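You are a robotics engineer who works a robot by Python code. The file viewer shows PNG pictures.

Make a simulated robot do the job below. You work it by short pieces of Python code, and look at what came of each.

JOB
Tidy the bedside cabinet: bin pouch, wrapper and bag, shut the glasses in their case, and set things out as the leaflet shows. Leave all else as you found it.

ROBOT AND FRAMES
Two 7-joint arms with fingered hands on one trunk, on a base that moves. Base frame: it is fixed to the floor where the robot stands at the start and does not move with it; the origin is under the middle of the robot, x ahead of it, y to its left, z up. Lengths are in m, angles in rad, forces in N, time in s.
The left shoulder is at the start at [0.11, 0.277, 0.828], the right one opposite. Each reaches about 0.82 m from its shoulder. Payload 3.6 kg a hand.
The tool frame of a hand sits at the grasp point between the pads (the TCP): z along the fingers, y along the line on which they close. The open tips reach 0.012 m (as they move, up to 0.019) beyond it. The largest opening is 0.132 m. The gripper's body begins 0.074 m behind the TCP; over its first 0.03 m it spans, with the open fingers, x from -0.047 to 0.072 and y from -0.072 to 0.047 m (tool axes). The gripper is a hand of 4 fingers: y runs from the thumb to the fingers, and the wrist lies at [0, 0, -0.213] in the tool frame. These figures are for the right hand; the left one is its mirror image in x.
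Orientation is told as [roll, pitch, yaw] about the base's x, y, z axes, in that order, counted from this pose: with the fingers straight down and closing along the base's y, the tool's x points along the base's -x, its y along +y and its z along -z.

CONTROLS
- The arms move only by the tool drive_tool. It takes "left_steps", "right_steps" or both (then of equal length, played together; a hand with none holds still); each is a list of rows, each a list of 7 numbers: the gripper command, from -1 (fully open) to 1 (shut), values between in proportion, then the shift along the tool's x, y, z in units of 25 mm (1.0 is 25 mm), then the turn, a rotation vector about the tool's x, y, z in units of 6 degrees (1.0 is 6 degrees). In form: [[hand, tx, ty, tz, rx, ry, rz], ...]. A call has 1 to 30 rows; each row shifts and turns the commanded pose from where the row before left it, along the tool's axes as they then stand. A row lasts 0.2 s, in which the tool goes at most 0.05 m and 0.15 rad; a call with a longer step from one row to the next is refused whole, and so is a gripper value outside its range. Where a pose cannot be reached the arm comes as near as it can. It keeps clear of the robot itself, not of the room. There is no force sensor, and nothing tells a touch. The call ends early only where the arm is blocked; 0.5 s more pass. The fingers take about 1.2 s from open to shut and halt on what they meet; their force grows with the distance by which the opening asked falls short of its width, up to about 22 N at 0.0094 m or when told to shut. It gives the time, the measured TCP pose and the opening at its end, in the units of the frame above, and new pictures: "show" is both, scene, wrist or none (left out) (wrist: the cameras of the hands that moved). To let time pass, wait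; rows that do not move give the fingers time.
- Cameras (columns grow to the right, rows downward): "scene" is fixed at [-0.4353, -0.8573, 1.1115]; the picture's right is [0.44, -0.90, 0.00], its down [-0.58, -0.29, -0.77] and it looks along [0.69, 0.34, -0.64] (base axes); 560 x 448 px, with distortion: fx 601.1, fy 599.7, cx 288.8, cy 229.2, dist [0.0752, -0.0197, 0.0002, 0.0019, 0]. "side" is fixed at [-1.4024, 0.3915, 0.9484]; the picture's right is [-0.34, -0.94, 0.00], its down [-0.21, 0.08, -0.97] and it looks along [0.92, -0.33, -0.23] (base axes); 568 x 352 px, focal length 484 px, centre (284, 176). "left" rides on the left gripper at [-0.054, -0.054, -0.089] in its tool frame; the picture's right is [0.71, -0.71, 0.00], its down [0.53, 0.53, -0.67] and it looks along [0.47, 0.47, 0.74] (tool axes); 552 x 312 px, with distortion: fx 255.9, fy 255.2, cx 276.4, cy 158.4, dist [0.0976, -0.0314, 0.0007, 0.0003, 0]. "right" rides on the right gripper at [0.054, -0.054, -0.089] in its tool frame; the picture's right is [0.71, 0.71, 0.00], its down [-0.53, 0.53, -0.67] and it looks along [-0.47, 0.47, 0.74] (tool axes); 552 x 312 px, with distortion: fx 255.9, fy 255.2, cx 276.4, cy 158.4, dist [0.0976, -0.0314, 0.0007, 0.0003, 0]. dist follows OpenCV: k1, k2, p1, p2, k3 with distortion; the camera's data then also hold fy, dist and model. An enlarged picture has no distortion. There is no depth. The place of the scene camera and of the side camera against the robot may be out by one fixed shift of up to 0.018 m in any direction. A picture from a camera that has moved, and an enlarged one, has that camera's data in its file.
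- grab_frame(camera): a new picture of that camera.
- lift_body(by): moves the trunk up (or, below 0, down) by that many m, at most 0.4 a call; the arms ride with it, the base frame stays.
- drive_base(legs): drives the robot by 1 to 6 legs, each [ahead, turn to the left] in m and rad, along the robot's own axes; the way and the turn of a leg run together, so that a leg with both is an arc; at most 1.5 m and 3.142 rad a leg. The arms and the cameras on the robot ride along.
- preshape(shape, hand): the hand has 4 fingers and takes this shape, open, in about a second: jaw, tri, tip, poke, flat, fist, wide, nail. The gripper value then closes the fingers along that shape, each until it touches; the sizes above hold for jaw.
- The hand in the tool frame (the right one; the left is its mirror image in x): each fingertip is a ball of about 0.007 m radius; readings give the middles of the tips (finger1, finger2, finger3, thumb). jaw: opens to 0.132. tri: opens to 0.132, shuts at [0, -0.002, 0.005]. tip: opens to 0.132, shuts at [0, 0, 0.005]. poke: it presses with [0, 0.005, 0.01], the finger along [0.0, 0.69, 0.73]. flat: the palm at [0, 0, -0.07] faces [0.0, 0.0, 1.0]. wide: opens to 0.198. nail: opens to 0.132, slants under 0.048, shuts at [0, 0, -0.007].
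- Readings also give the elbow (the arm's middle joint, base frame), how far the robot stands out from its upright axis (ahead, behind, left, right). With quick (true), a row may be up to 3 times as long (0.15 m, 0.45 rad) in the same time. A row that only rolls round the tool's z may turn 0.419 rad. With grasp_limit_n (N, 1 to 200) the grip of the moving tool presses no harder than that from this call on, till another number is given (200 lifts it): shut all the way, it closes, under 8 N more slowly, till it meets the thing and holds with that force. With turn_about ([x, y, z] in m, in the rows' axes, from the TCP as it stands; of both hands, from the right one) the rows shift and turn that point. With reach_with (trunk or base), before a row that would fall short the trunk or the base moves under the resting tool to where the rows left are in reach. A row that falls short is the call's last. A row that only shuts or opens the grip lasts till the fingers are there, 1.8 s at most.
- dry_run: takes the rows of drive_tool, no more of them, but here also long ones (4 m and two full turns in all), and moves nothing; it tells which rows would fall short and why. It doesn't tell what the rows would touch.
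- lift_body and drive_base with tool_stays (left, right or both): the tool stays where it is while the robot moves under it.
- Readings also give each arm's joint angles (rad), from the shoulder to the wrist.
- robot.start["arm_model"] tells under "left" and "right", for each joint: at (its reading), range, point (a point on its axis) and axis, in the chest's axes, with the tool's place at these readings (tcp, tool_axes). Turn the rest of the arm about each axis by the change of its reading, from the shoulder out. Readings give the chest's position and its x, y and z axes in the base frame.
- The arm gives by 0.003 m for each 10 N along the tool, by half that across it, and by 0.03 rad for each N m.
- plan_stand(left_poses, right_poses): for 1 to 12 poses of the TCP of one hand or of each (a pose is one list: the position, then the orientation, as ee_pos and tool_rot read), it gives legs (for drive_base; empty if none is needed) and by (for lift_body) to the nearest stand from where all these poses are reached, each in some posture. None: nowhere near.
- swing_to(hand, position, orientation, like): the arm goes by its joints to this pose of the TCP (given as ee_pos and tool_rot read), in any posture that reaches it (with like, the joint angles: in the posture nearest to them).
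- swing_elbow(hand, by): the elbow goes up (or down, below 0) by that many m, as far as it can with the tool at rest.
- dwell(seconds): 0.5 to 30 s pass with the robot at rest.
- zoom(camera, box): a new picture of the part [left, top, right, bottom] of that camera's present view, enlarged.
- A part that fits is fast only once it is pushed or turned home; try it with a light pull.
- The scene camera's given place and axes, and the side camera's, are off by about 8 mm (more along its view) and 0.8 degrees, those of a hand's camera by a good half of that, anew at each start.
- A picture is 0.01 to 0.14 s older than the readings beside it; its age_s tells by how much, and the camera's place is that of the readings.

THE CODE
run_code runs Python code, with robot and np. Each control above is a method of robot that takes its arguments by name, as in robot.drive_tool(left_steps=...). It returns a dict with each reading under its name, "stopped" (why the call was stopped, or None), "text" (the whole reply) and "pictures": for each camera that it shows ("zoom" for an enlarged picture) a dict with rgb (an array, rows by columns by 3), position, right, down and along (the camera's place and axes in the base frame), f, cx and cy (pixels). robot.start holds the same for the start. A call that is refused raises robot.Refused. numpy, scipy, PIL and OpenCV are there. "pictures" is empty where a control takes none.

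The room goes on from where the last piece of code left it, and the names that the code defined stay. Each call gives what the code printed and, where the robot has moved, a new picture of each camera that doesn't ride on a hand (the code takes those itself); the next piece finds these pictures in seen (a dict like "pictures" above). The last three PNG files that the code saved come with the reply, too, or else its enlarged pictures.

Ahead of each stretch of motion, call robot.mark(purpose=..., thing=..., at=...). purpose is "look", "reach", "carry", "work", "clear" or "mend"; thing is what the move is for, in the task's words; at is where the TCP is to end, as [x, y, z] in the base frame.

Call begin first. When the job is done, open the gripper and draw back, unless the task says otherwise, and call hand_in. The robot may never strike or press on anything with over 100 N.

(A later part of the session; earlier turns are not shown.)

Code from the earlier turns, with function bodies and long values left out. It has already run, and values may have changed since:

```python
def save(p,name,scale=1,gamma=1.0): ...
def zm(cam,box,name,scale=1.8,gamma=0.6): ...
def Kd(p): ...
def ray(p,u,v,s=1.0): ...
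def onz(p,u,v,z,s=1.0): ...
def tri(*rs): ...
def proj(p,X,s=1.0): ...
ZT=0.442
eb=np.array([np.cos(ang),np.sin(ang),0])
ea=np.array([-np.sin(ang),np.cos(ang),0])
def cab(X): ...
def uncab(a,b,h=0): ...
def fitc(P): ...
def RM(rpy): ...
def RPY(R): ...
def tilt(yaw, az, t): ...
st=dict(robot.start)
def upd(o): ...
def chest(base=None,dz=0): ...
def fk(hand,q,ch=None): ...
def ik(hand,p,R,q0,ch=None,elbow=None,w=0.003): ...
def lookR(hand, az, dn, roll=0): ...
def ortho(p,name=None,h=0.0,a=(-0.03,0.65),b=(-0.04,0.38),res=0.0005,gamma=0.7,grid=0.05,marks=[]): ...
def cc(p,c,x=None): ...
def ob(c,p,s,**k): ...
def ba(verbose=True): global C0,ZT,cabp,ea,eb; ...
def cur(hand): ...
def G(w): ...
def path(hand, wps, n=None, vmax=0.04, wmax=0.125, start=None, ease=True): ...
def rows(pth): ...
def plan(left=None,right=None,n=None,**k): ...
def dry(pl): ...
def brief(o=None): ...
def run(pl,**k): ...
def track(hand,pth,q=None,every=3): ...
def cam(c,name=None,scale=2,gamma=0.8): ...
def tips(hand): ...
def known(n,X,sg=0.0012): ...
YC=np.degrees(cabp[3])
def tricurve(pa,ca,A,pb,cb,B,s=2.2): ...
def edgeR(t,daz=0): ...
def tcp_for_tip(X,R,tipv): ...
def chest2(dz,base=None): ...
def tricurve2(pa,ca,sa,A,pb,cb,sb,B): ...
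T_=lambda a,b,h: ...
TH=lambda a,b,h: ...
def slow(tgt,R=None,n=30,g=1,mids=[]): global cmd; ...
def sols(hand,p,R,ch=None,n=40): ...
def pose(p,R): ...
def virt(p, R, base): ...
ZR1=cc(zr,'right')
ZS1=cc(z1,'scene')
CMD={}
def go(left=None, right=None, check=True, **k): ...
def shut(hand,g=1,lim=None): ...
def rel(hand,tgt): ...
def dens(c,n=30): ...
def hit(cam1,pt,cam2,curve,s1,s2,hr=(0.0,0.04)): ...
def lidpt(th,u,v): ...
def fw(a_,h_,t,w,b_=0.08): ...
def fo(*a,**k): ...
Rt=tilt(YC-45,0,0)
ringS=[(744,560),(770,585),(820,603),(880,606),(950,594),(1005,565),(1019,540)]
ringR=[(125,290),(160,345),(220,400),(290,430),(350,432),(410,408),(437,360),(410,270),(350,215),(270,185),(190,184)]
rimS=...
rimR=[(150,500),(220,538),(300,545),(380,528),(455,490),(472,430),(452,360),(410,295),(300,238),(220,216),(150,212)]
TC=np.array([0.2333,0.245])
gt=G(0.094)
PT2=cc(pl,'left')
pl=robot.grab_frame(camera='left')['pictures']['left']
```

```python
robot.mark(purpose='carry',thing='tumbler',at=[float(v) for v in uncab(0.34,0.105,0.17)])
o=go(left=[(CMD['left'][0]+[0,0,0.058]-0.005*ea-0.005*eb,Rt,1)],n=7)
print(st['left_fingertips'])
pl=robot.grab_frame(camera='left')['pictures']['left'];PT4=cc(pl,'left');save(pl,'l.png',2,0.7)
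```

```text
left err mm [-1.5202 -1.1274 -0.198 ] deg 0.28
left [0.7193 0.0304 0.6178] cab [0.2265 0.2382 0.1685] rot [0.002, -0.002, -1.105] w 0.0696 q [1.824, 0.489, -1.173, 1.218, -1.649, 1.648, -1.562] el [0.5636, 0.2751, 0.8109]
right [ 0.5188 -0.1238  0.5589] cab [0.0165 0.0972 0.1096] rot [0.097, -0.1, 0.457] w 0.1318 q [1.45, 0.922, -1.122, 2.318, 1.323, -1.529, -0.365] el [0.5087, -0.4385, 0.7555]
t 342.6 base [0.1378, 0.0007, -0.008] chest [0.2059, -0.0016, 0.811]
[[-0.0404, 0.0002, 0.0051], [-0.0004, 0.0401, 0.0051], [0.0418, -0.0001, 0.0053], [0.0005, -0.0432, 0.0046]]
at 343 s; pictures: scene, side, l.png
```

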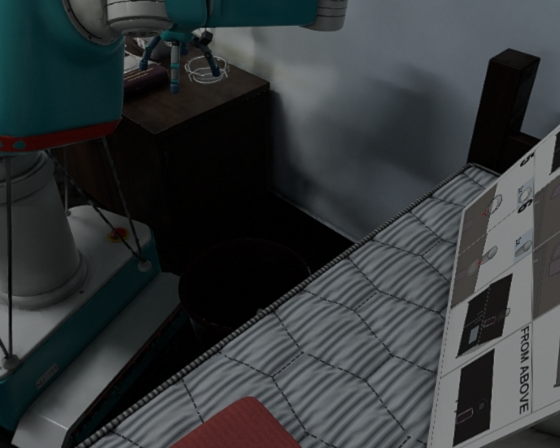

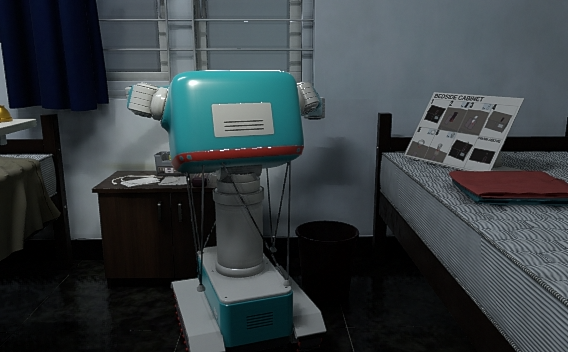

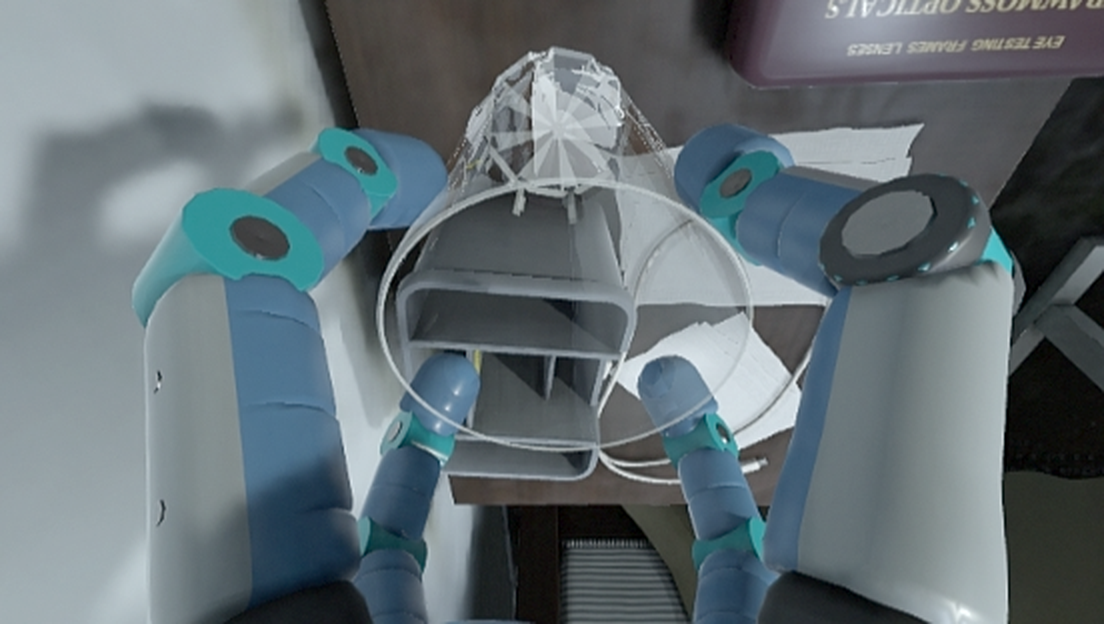

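```python
DC=np.array([0.1305,0.249]);Rd=tilt(33.5,0,0)
robot.mark(purpose='reach',thing='dish',at=[float(v) for v in uncab(*DC,0.02)])
pL=path('left',[(uncab(0.238,0.165,0.172),Rt,1),(uncab(0.345,0.10,0.172),Rt,1)],n=11,start=CMD['left'])
pR=path('right',[(uncab(0.055,0.205,0.10),tilt(31,71.5,3),-1),(uncab(*DC,0.062),Rd,-1)],n=10,start=CMD['right'])
rl=rows(pL)+[[1,0,0,0,0,0,0]]*3;rr=[[-1,0,0,0,0,0,0]]*4+rows(pR)
d=robot.dry_run(left_steps=rl,right_steps=rr)['text'];print(d[:300])
print(ik('right',uncab(0.2,0.246,0.02),Rd,np.array(st['right_joint angles'])))
if 'fall short' not in d:
    o=upd(robot.drive_tool(left_steps=rl,right_steps=rr));brief(o)
    CMD['left']=(pL[0][-1],pL[1][-1]);CMD['right']=(pR[0][-1],pR[1][-1])
    pr=robot.grab_frame(camera='right')['pictures']['right'];save(pr,'r.png',2,0.8);PD1=cc(pr,'right')
    ortho(PD1,'o.png',h=0.0,a=(0.05,0.30),b=(0.14,0.35),res=0.00025,grid=0.02,marks=[cab(t)[:2] for t in tips('right')]+[cab(cur('right')[0])[:2]])
```

```text
every row is in reach
left fingertips at the last pose, as now bent (base frame): [[0.644, 0.15, 0.615], [0.662, 0.204, 0.615], [0.607, 0.223, 0.615], [0.587, 0.167, 0.615]]
right fingertips at the last pose, as now bent (base frame): [[0.64, -0.103, 0.507], [0.659, -0.003, 0.507], [0.76, -0.023, 0.
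(array([ 1.6402,  0.224 , -1.2447,  0.9084,  1.3043, -1.4323, -1.1472]), np.float64(0.00018444999453292059), np.float64(0.0004255761223644186), array([ 0.5425, -0.2226,  0.7296]))
left [0.6249 0.1866 0.6188] cab [0.3446 0.0991 0.1695] rot [0.002, -0.002, -1.105] w 0.0693 q [1.604, 1.052, -1.073, 1.963, -1.574, 1.649, -1.408] el [0.5118, 0.4528, 0.8137]
right [ 0.7012 -0.0646  0.5108] cab [0.1307 0.2513 0.0615] rot [0.0, 0.004, 0.586] w 0.1318 q [1.613, 0.513, -1.215, 1.321, 1.346, -1.522, -1.033] el [0.5494, -0.3117, 0.7475]
t 345.8 base [0.1378, 0.0007, -0.008] chest [0.2059, -0.0016, 0.811]
at 346 s; pictures: scene, side, r.png, o.png
```

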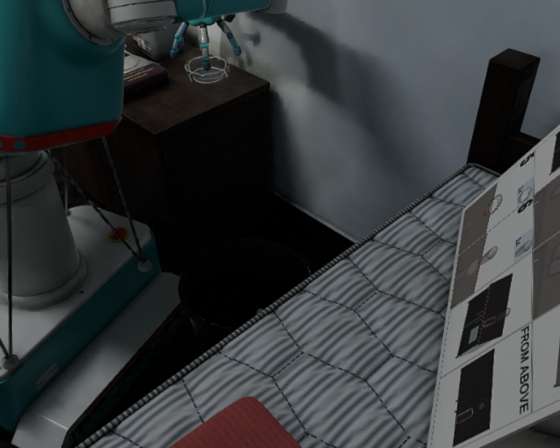

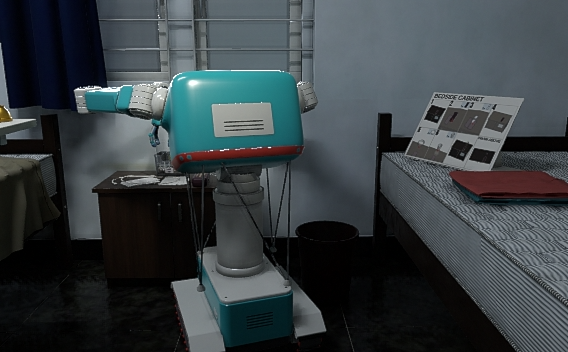

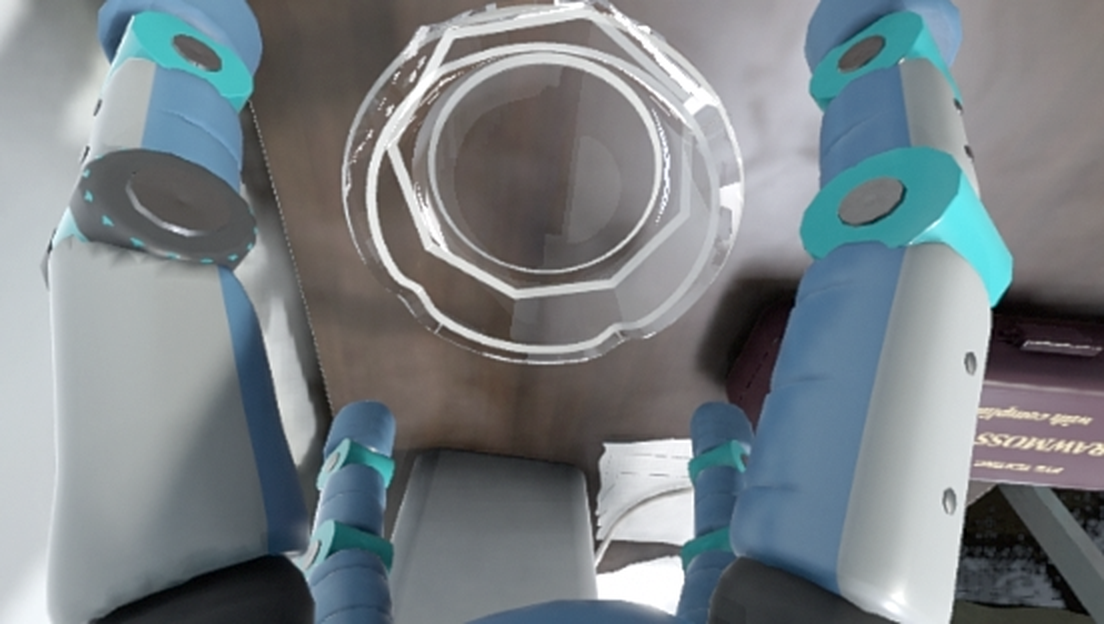

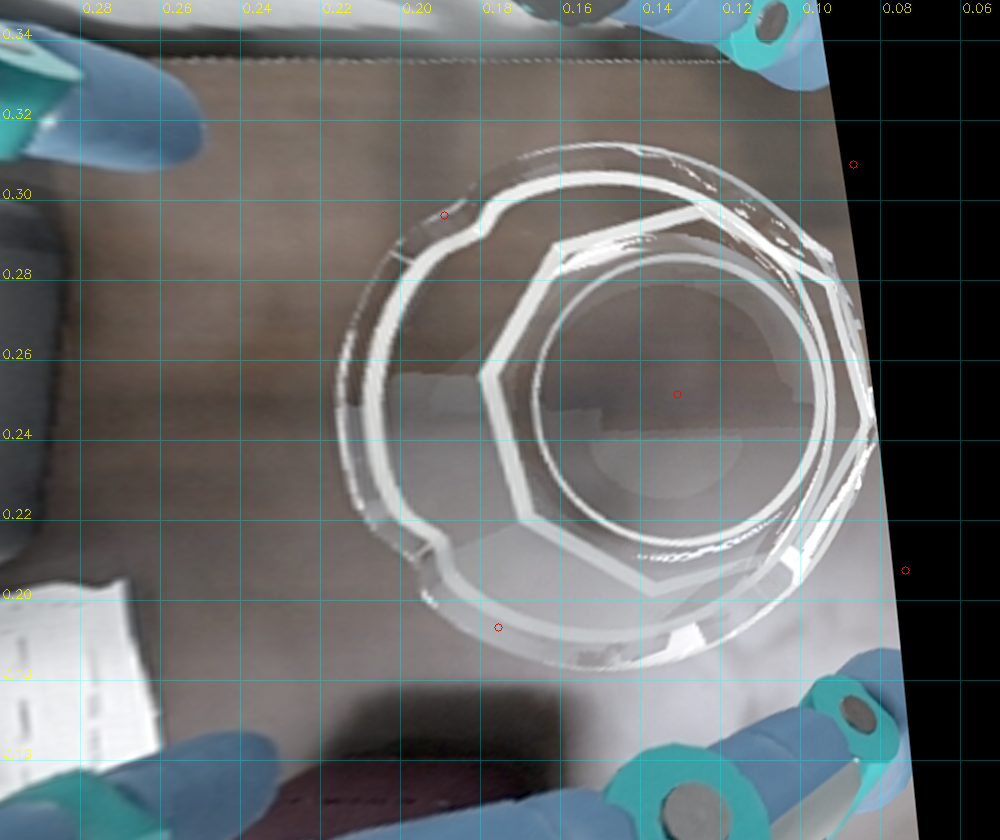

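```python
o=go(right=[(rel('right',uncab(0.130,0.2495,0.021)),Rd,G(0.124))],vmax=0.012)
print([cab(t) for t in tips('right')])
shut('right',1,12)
PG=cur('right')[0].copy();CG=CMD['right'][0].copy()
robot.mark(purpose='carry',thing='dish',at=[float(v) for v in uncab(0.1995,0.247,0.021)])
pr=robot.grab_frame(camera='right')['pictures']['right'];save(pr,'r.png',2,0.8);PD2=cc(pr,'right')
ortho(PD2,'o.png',h=0.0,a=(0.05,0.30),b=(0.14,0.35),res=0.00025,grid=0.02,marks=[cab(t)[:2] for t in tips('right')]+[cab(cur('right')[0])[:2]])
```

```text
right err mm [0.7423 0.8794 0.7347] deg 0.15
left [0.6248 0.1866 0.6187] cab [0.3445 0.099  0.1694] rot [0.002, -0.002, -1.105] w 0.0696 q [1.599, 1.051, -1.077, 1.96, -1.578, 1.646, -1.41] el [0.5087, 0.4516, 0.8099]
right [ 0.6978 -0.0632  0.4716] cab [0.1309 0.2476 0.0223] rot [0.001, 0.002, 0.586] w 0.1238 q [1.564, 0.476, -1.262, 1.269, 1.311, -1.443, -1.051] el [0.5459, -0.3015, 0.7309]
t 347.3 base [0.1378, 0.0007, -0.008] chest [0.2056, -0.0011, 0.8136]
[array([0.0777, 0.2058, 0.0167]), array([0.1727, 0.1934, 0.0158]), array([0.1855, 0.2906, 0.0163]), array([0.0885, 0.3013, 0.0174])]
right w 0.0996 [[0.0561, 0.0003, 0.0048], [-0.0006, 0.0535, 0.0056], [-0.0576, 0.0, 0.0045], [0.0001, -0.0585, 0.0058]] None [0.1311 0.2476 0.0226]
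at 349 s; pictures: scene, side, r.png, o.png
```

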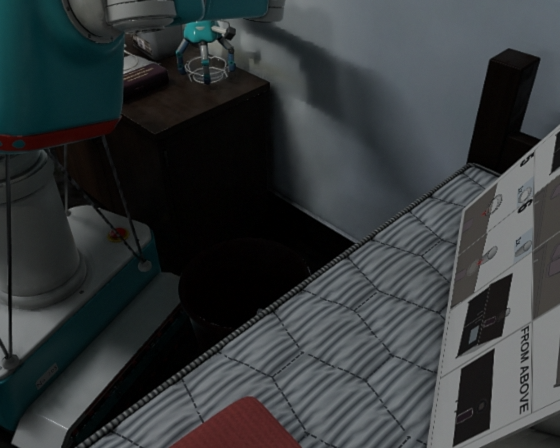

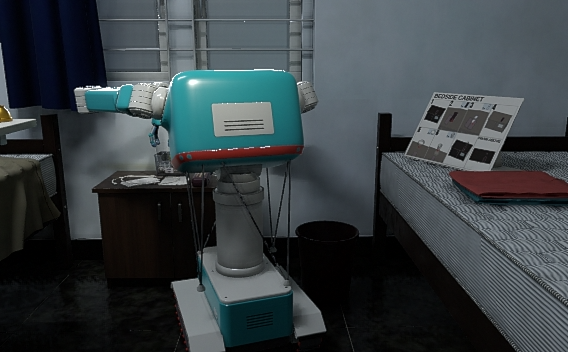

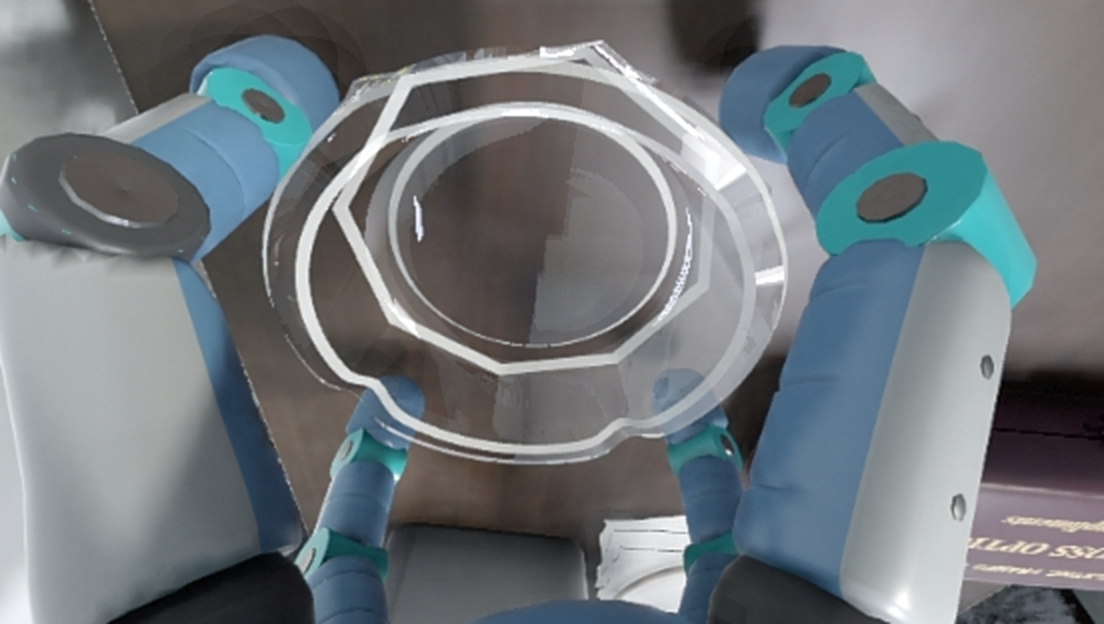

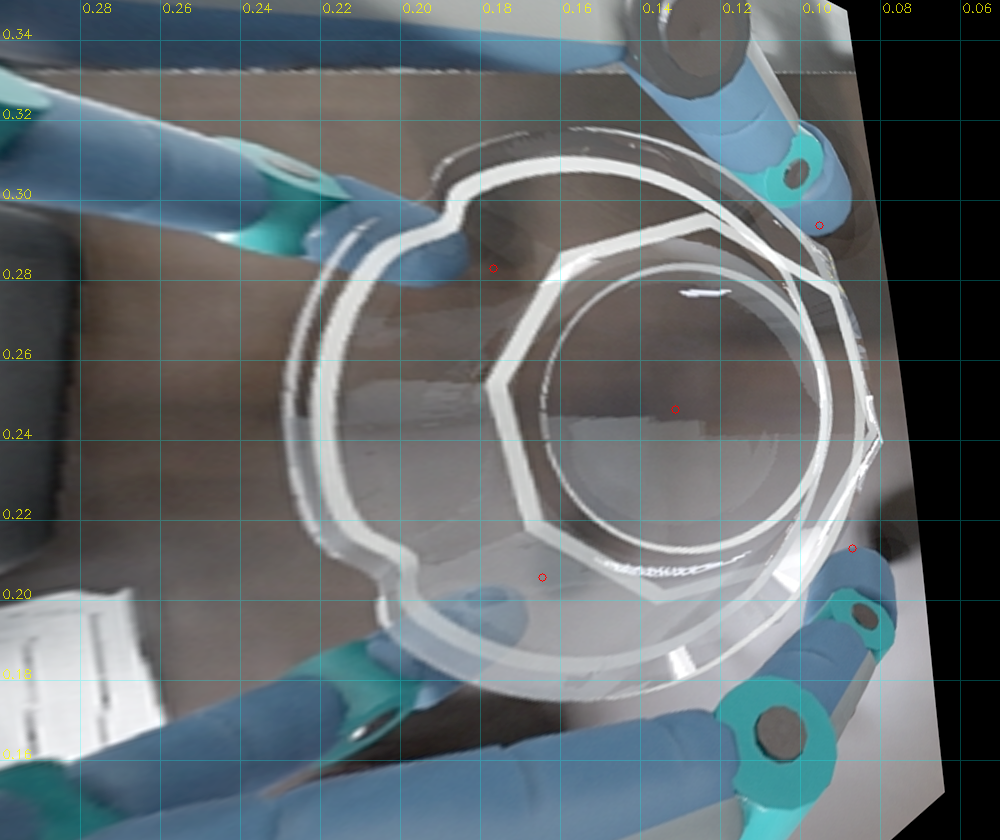

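```python
d_=0.070*ea-0.0015*eb
o=go(right=[(CG+0.1*d_+[0,0,0.009],Rd,1),(CG+0.85*d_+[0,0,0.010],Rd,1),(CG+d_+[0,0,0.0],Rd,1)],n=10)
pr=robot.grab_frame(camera='right')['pictures']['right'];save(pr,'r.png',2,0.8);PD3=cc(pr,'right')
ortho(PD3,'o.png',h=0.0,a=(0.1,0.32),b=(0.14,0.35),res=0.00025,grid=0.02,marks=[cab(t)[:2] for t in tips('right')]+[cab(cur('right')[0])[:2]])
zs=zm('scene',[150,35,225,90],'zs.png',scale=2.2,gamma=0.6)
```

```text
right err mm [ 2.6006 -0.5627 -1.5653] deg 0.15
left [0.6249 0.1866 0.6188] cab [0.3446 0.0991 0.1695] rot [0.002, -0.002, -1.105] w 0.0695 q [1.599, 1.051, -1.077, 1.96, -1.578, 1.646, -1.41] el [0.509, 0.45, 0.8129]
right [0.7205 0.0022 0.4693] cab [0.2001 0.2483 0.02  ] rot [-0.001, 0.002, 0.586] w 0.0943 q [1.644, 0.22, -1.25, 0.899, 1.312, -1.431, -1.152] el [0.5418, -0.222, 0.7312]
t 351.5 base [0.1378, 0.0007, -0.008] chest [0.2057, -0.0011, 0.8136]
at 351 s; pictures: scene, side, r.png, o.png, zs.png
```

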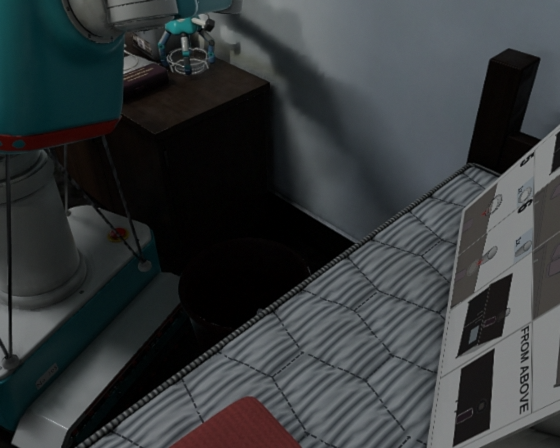

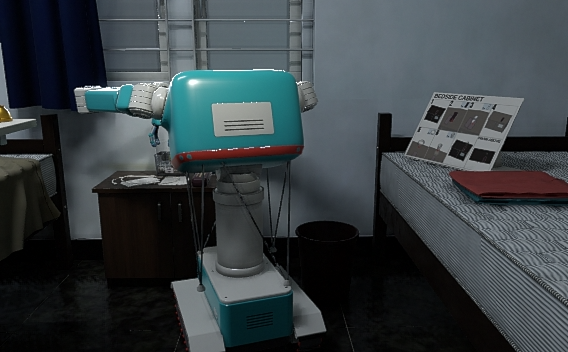

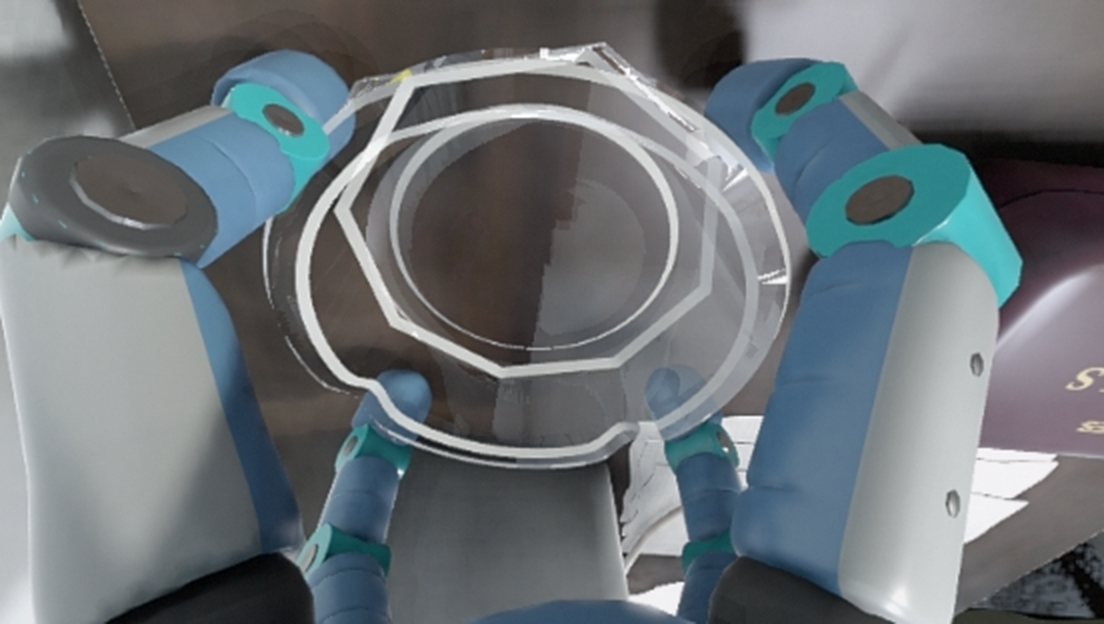

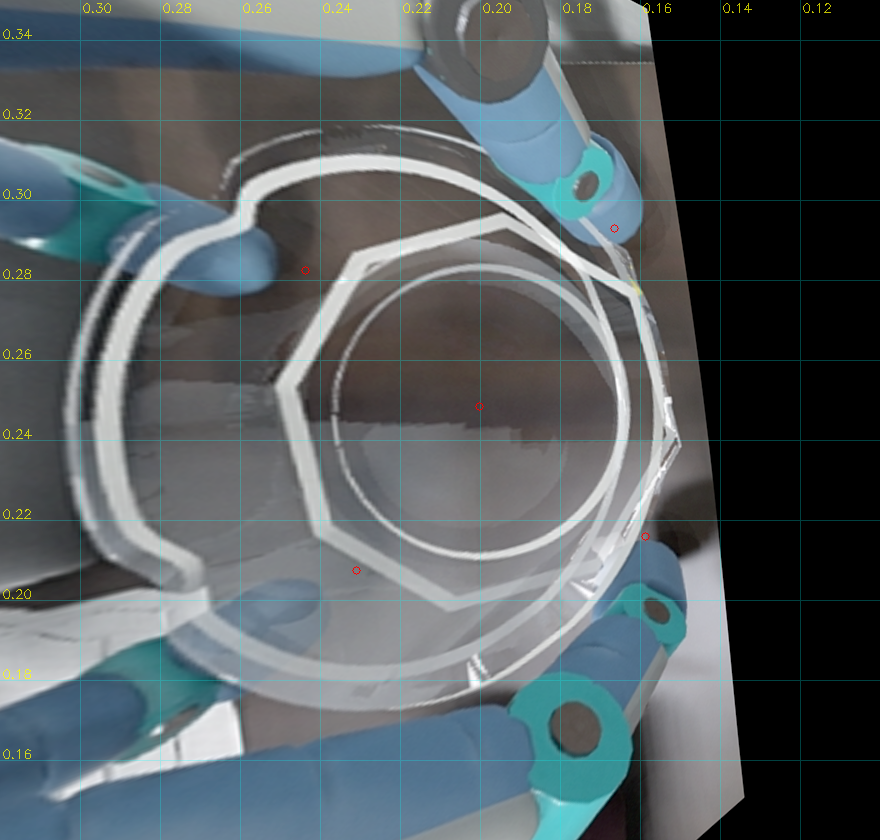

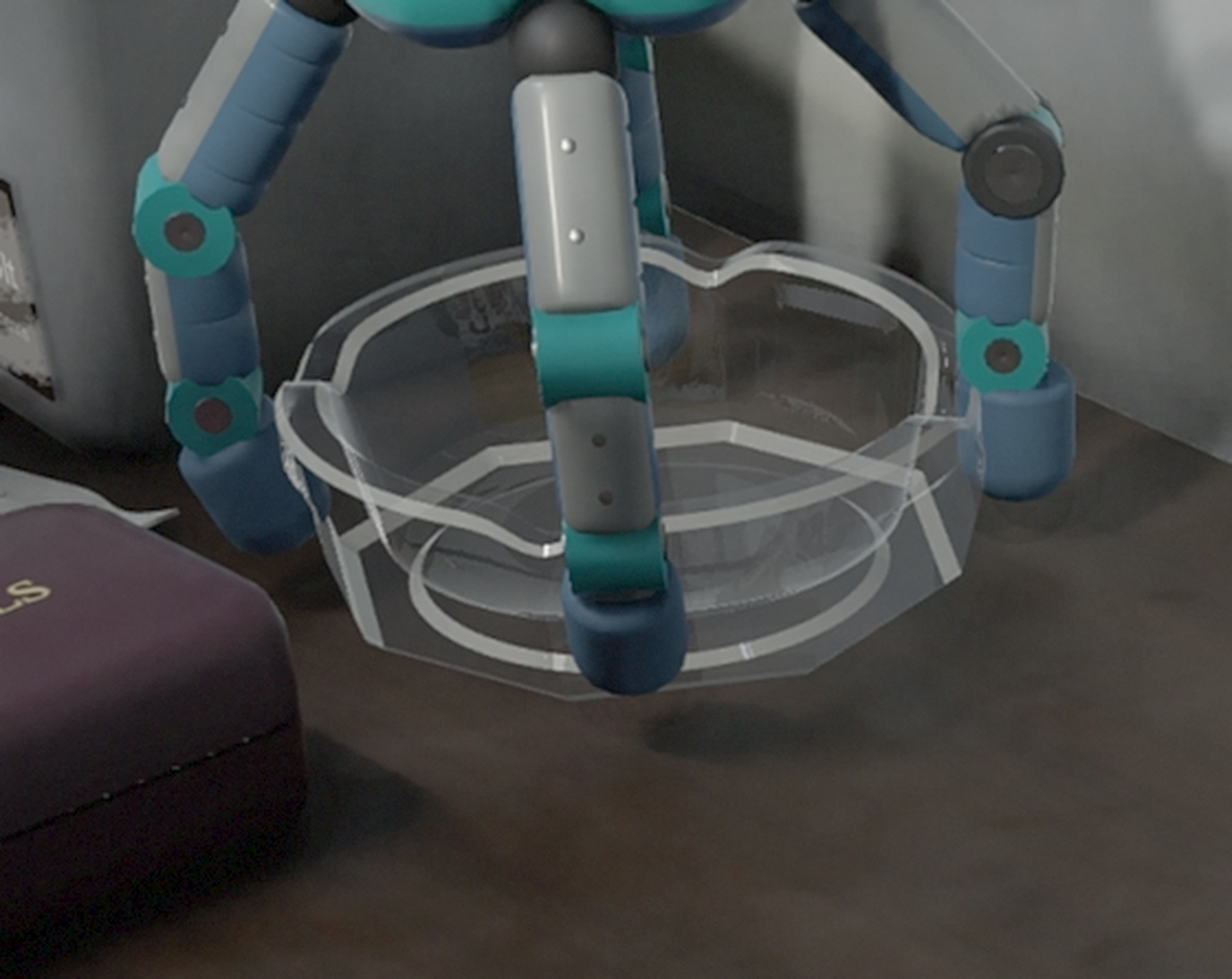

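```python
robot.mark(purpose='clear',thing='dish',at=[float(v) for v in uncab(-0.06,0.15,0.16)])
shut('right',G(0.124))
o=go(right=[(CMD['right'][0]+[0,0,0.042]-0.003*ea,Rd,G(0.124)),(uncab(0.10,0.225,0.11),tilt(28,0,0),-1),(uncab(-0.06,0.16,0.15),tilt(12,55,8),-1)],vmax=0.035)
pr=robot.grab_frame(camera='right')['pictures']['right'];PD4=cc(pr,'right')
ortho(PD4,'o.png',h=0.0,a=(0.1,0.32),b=(0.14,0.35),res=0.00025,grid=0.02)
robot.mark(purpose='carry',thing='tumbler',at=[float(v) for v in uncab(0.2,0.247,0.116)])
o=go(left=[(uncab(0.24,0.15,0.173),Rt,1),(uncab(0.203,0.235,0.165),Rt,1),(uncab(0.2,0.247,0.148),Rt,1)],vmax=0.022)
pl=robot.grab_frame(camera='left')['pictures']['left'];PT5=cc(pl,'left');save(pl,'l.png',2,0.7)
zs=zm('scene',[150,25,225,90],'zs.png',scale=2.2,gamma=0.6);ZS8=cc(zs,'scene')
```

```text
right w 0.1241 [[0.0687, -0.0003, 0.0055], [0.0002, 0.0687, 0.0051], [-0.0692, 0.0005, 0.005], [0.0001, -0.0686, 0.0048]] None [0.2001 0.2483 0.0204]
right err mm [ 1.2964  1.5242 -0.2327] deg 0.27
left [0.6249 0.1866 0.6187] cab [0.3446 0.0991 0.1694] rot [0.002, -0.002, -1.105] w 0.0695 q [1.602, 1.051, -1.075, 1.962, -1.574, 1.648, -1.41] el [0.5098, 0.4527, 0.8099]
right [ 0.5553 -0.2148  0.5991] cab [-0.0581  0.1607  0.1498] rot [0.093, -0.098, 0.204] w 0.1313 q [1.401, 1.241, -0.965, 2.32, 1.485, -1.501, -0.401] el [0.4528, -0.5172, 0.7968]
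t 355.9 base [0.1378, 0.0007, -0.008] chest [0.2051, -0.0019, 0.8116]
left err mm [ 1.02   -2.204  -1.9327] deg 0.14
left [0.7202 0.0003 0.5954] cab [0.1982 0.2487 0.1461] rot [0.001, 0.001, -1.107] w 0.0693 q [1.817, 0.391, -1.194, 1.121, -1.679, 1.613, -1.569] el [0.564, 0.2442, 0.7999]
right [ 0.5557 -0.2147  0.5992] cab [-0.0579  0.1611  0.1499] rot [0.091, -0.099, 0.206] w 0.1313 q [1.403, 1.239, -0.965, 2.318, 1.485, -1.503, -0.403] el [0.4522, -0.5127, 0.7989]
t 358.8 base [0.1378, 0.0007, -0.008] chest [0.2051, -0.002, 0.8116]
at 359 s; pictures: scene, side, o.png, l.png, zs.png
```

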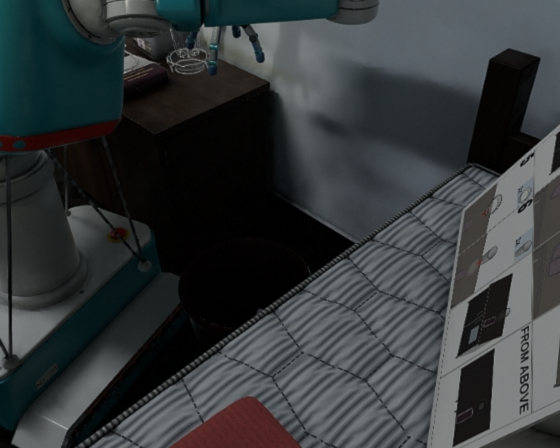

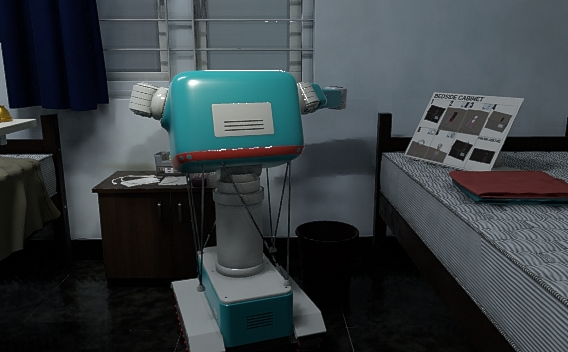

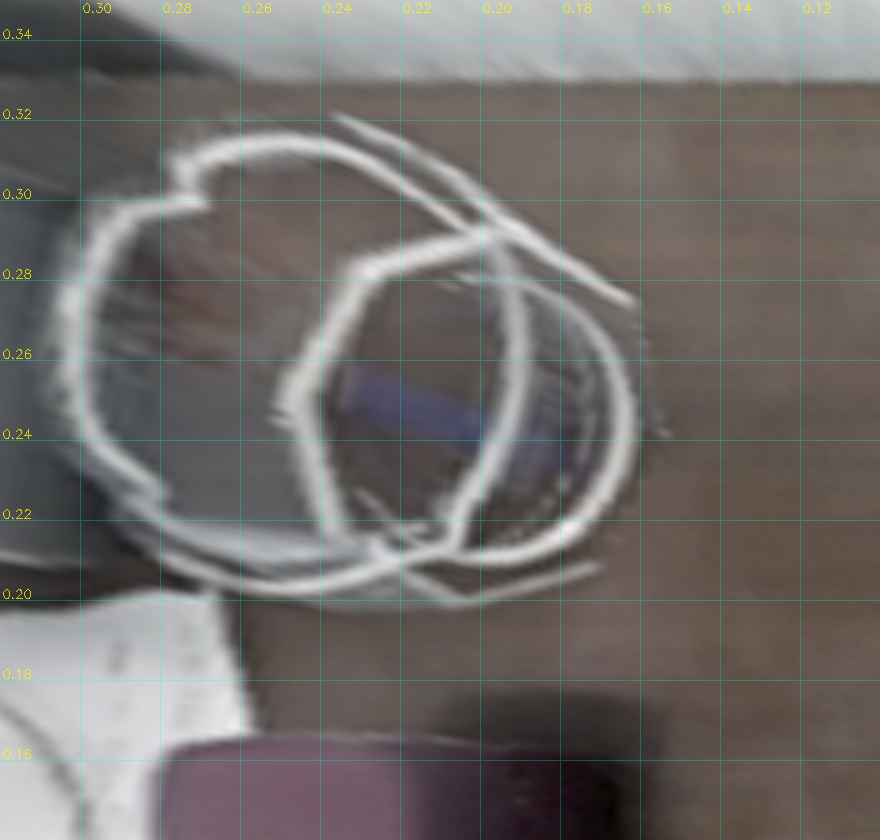

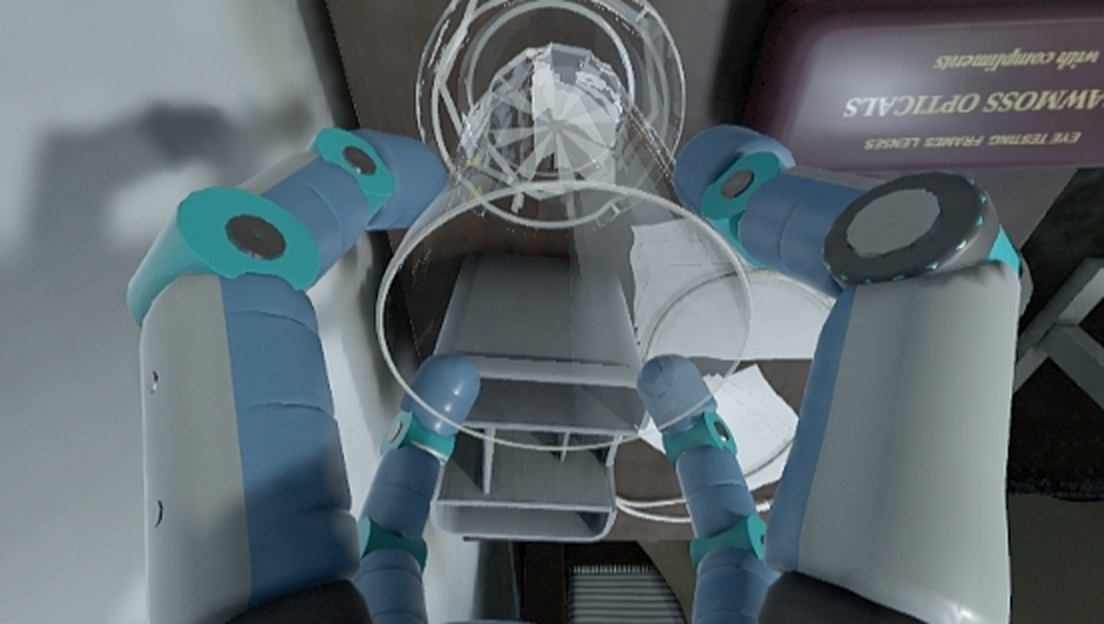

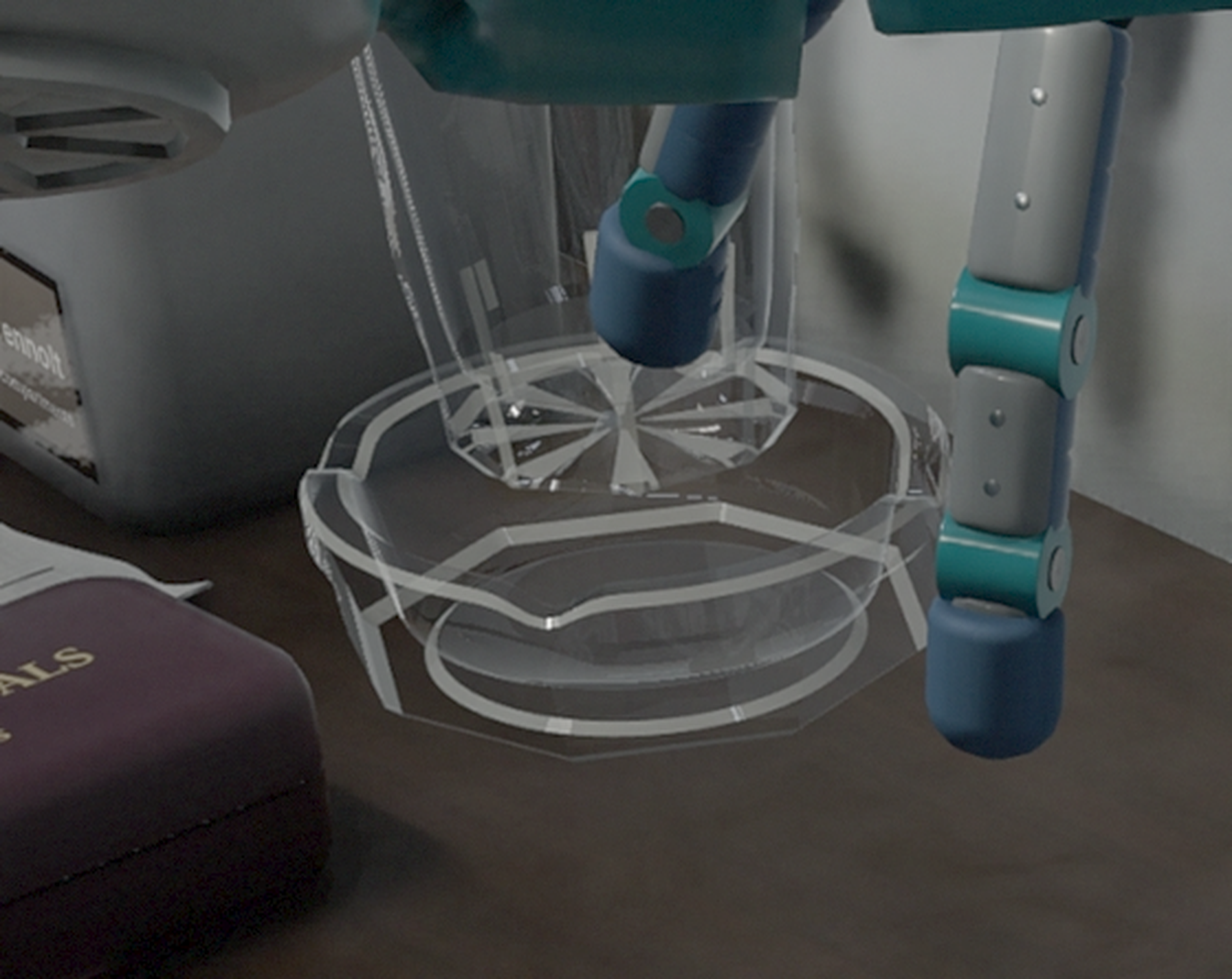

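```python
X,e=tri(ray(PT5,555,127,2),ray(ZS8,622,421,2.2));print('tumbler base',cab(X),e)
print('ring scene',fitc([cab(onz(ZS8,*uv,ZT,2.2)) for uv in [(432,660),(460,695),(520,720),(600,729),(700,720),(800,690),(860,630)]]))
print('ring left',fitc([cab(onz(PT5,*uv,ZT,2)) for uv in [(466,70),(478,35),(510,10),(550,3),(595,15),(622,45),(631,80)]]))
for hh in (0.004,0.006,0.008,0.010):
    print(hh,'floor edge',fitc([cab(onz(ZS8,*uv,ZT+hh,2.2)) for uv in [(440,640),(480,670),(560,686),(660,683),(760,662),(830,632),(860,605)]]),'inner',fitc([cab(onz(ZS8,*uv,ZT+hh,2.2)) for uv in [(470,600),(560,555),(670,540),(780,552),(820,590),(760,635),(640,660),(520,650)]]))
```

```text
tumbler base [0.1985 0.2459 0.0376] [0.0008085780002263917, 0.0008085780002264016]
ring scene (array([0.2016, 0.2465]), np.float64(0.03529860974221647), np.float64(0.00026203643706560804))
ring left (array([0.2013, 0.2495]), np.float64(0.03719769017343089), np.float64(0.0005008889856630573))
0.004 floor edge (array([0.2085, 0.252 ]), np.float64(0.03713238198959255), np.float64(0.0006261360880674738)) inner (array([0.2044, 0.2495]), np.float64(0.025612580090876177), np.float64(0.002335830837617044))
0.006 floor edge (array([0.2049, 0.2495]), np.float64(0.03701958048386349), np.float64(0.0006242339991159838)) inner (array([0.2008, 0.247 ]), np.float64(0.025534773673800772), np.float64(0.0023287350031594802))
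0.008 floor edge (array([0.2013, 0.247 ]), np.float64(0.03690677897813445), np.float64(0.0006223319101644086)) inner (array([0.1972, 0.2445]), np.float64(0.025456967256736407), np.float64(0.0023216391687019607))
0.01 floor edge (array([0.1977, 0.2445]), np.float64(0.03679397747240507), np.float64(0.0006204298212129229)) inner (array([0.1936, 0.242 ]), np.float64(0.0253791608396635), np.float64(0.002314543334244388))
at 359 s; pictures: none, as the robot has not moved
```

```python
d_=0.0025*ea+0.001*eb
o=go(left=[(CMD['left'][0]+d_+[0,0,-0.018],Rt,1),(CMD['left'][0]+d_+[0,0,-0.0335],Rt,1)],n=8)
print(st['left_fingertips'])
pl=robot.grab_frame(camera='left')['pictures']['left'];PT6=cc(pl,'left');save(pl,'l.png',2,0.7)
zs=zm('scene',[150,25,225,90],'zs.png',scale=2.2,gamma=0.6);ZS9=cc(zs,'scene')
```

```text
left err mm [-1.2232 -0.5561  0.3673] deg 0.22
left [0.7197 0.004  0.5642] cab [0.2016 0.247  0.1149] rot [0.003, -0.001, -1.107] w 0.0693 q [1.772, 0.377, -1.222, 1.105, -1.709, 1.56, -1.581] el [0.563, 0.2469, 0.7847]
right [ 0.5556 -0.2148  0.5992] cab [-0.058   0.161   0.1499] rot [0.091, -0.099, 0.206] w 0.1313 q [1.401, 1.239, -0.965, 2.316, 1.485, -1.503, -0.403] el [0.4522, -0.5127, 0.7989]
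t 360.9 base [0.1378, 0.0007, -0.008] chest [0.2049, -0.0021, 0.8117]
[[-0.0404, 0.0002, 0.0051], [-0.0001, 0.0394, 0.005], [0.0417, -0.0001, 0.0046], [0.0005, -0.0432, 0.0046]]
at 361 s; pictures: scene, side, l.png, zs.png
```

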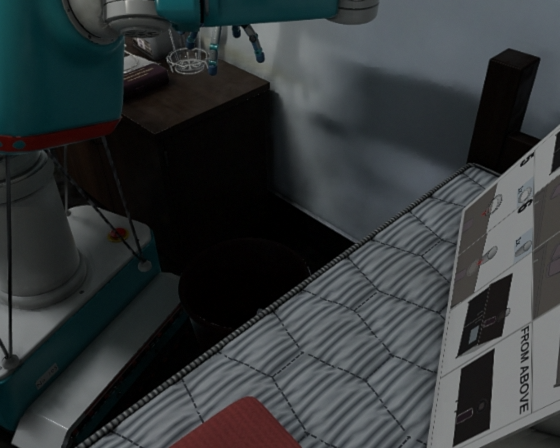

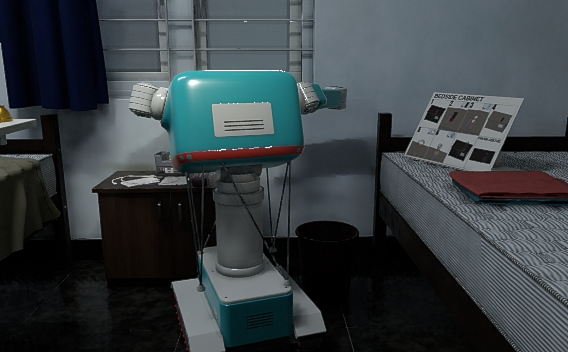

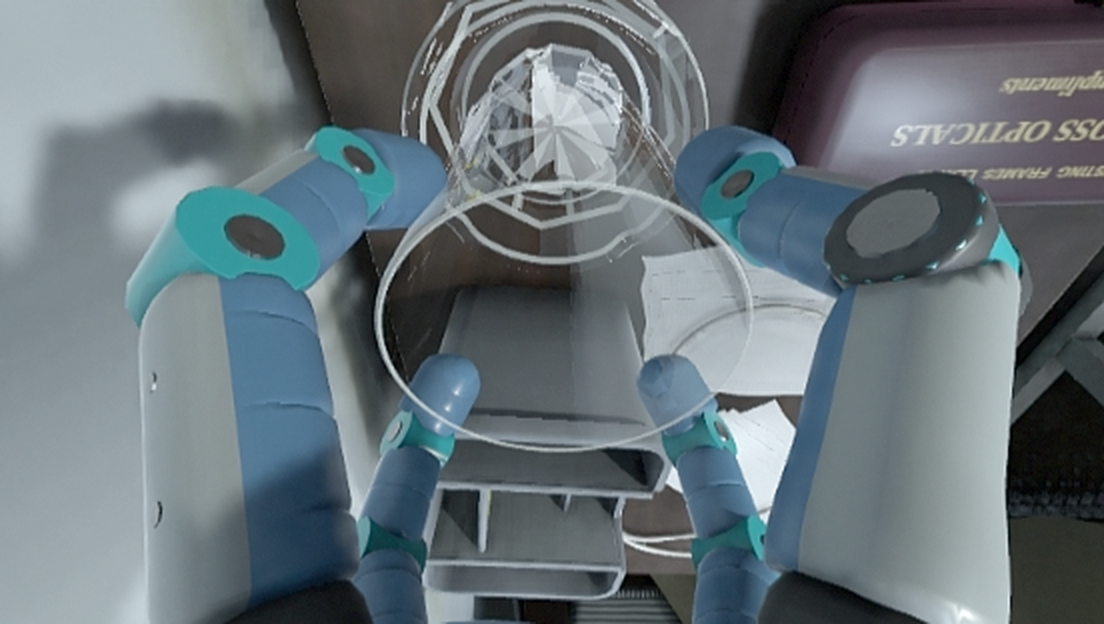

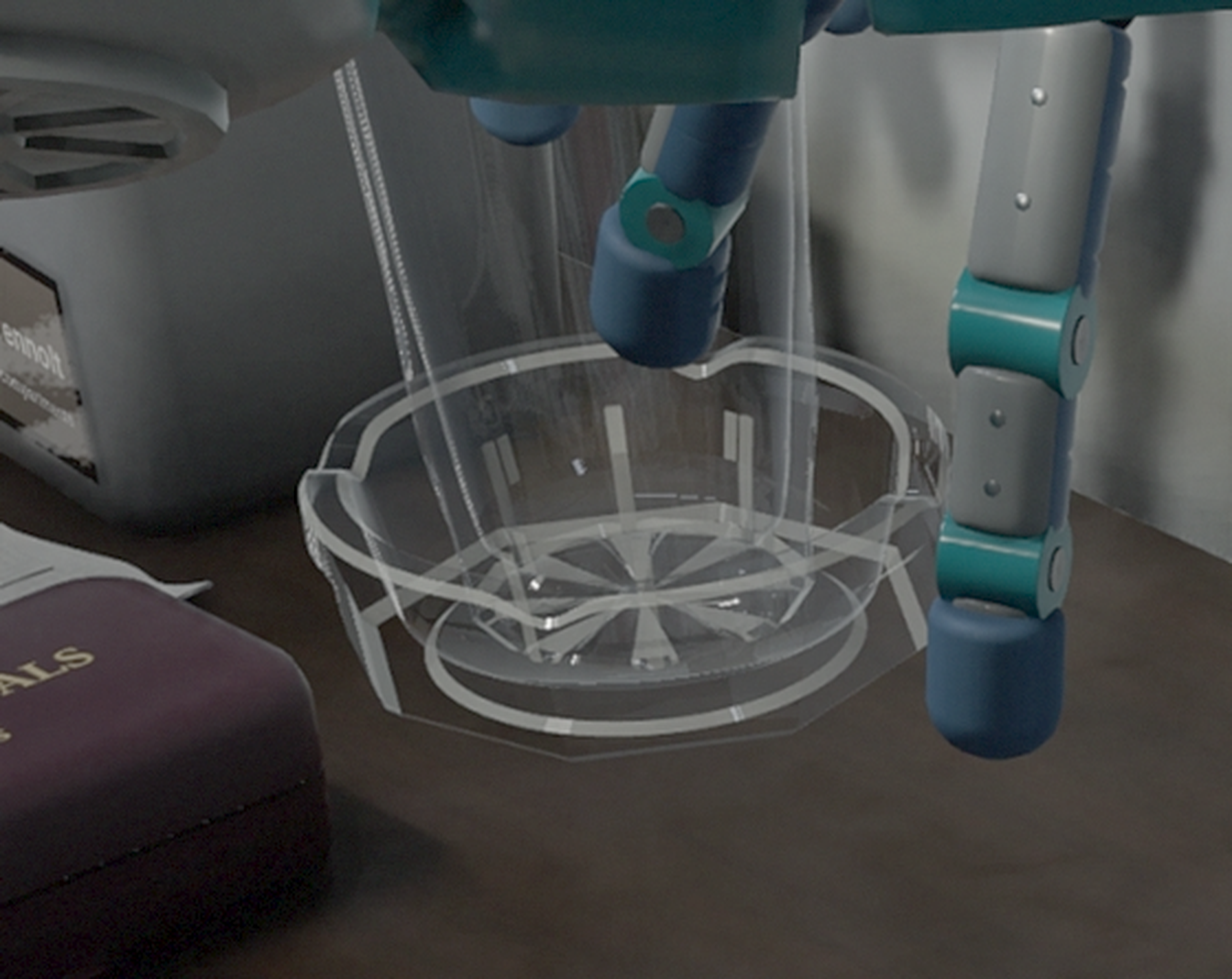

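```python
robot.mark(purpose='clear',thing='tumbler',at=[float(v) for v in uncab(0.36,0.0,0.25)])
shut('left',G(0.108))
print(cab(cur('left')[0]))
o=go(left=[(CMD['left'][0]+[0,0,0.05],Rt,G(0.11)),(uncab(0.24,0.17,0.225),tilt(YC-55,0,0),-1),(uncab(0.36,0.04,0.25),tilt(YC-75,0,0),-1)],right=[(uncab(-0.13,0.09,0.22),tilt(15,60,6),-1)],vmax=0.03)
pr=robot.grab_frame(camera='right')['pictures']['right'];PF=cc(pr,'right');save(pr,'r.png',2,0.7)
pl=robot.grab_frame(camera='left')['pictures']['left'];PFL=cc(pl,'left');save(pl,'l.png',2,0.7)
zs=zm('scene',[115,5,280,135],'zs.png',scale=2.2,gamma=0.55);ZSF=cc(zs,'scene')
```

```text
left w 0.1058 [[-0.0596, 0.0001, 0.0041], [0.0002, 0.0612, 0.0049], [0.0614, -0.0003, 0.0065], [-0.0001, -0.0602, 0.0056]] None [0.201  0.2488 0.1141]
[0.201  0.2488 0.1141]
NOT RUN right hand would fall short: row 10, 11, 12, 13 (row 10: joint 4, 6 at its end (1 is at the shoulder); short by 0.006 m and 0.0 rad; another posture of the arm reaches the last pose; with reach_with the robot looks for a place from which the rows are in reach)
left fingertips at the last pose, as now bent (base frame): [[0.57, 0.159, 0.693], [0.635, 0.215, 0.693], [0.577, 0.28, 0.692], [0.514, 0.223, 0.693]]
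right fingertips at the last pose, as now bent (base frame): [[0.396, -0.278, 0.66], [0.447, -0.189, 0.67], [0.536, -0.241, 0.67], [0.485, -0.329, 0.66]]
at 362 s; pictures: scene, side, r.png, l.png, zs.png
```

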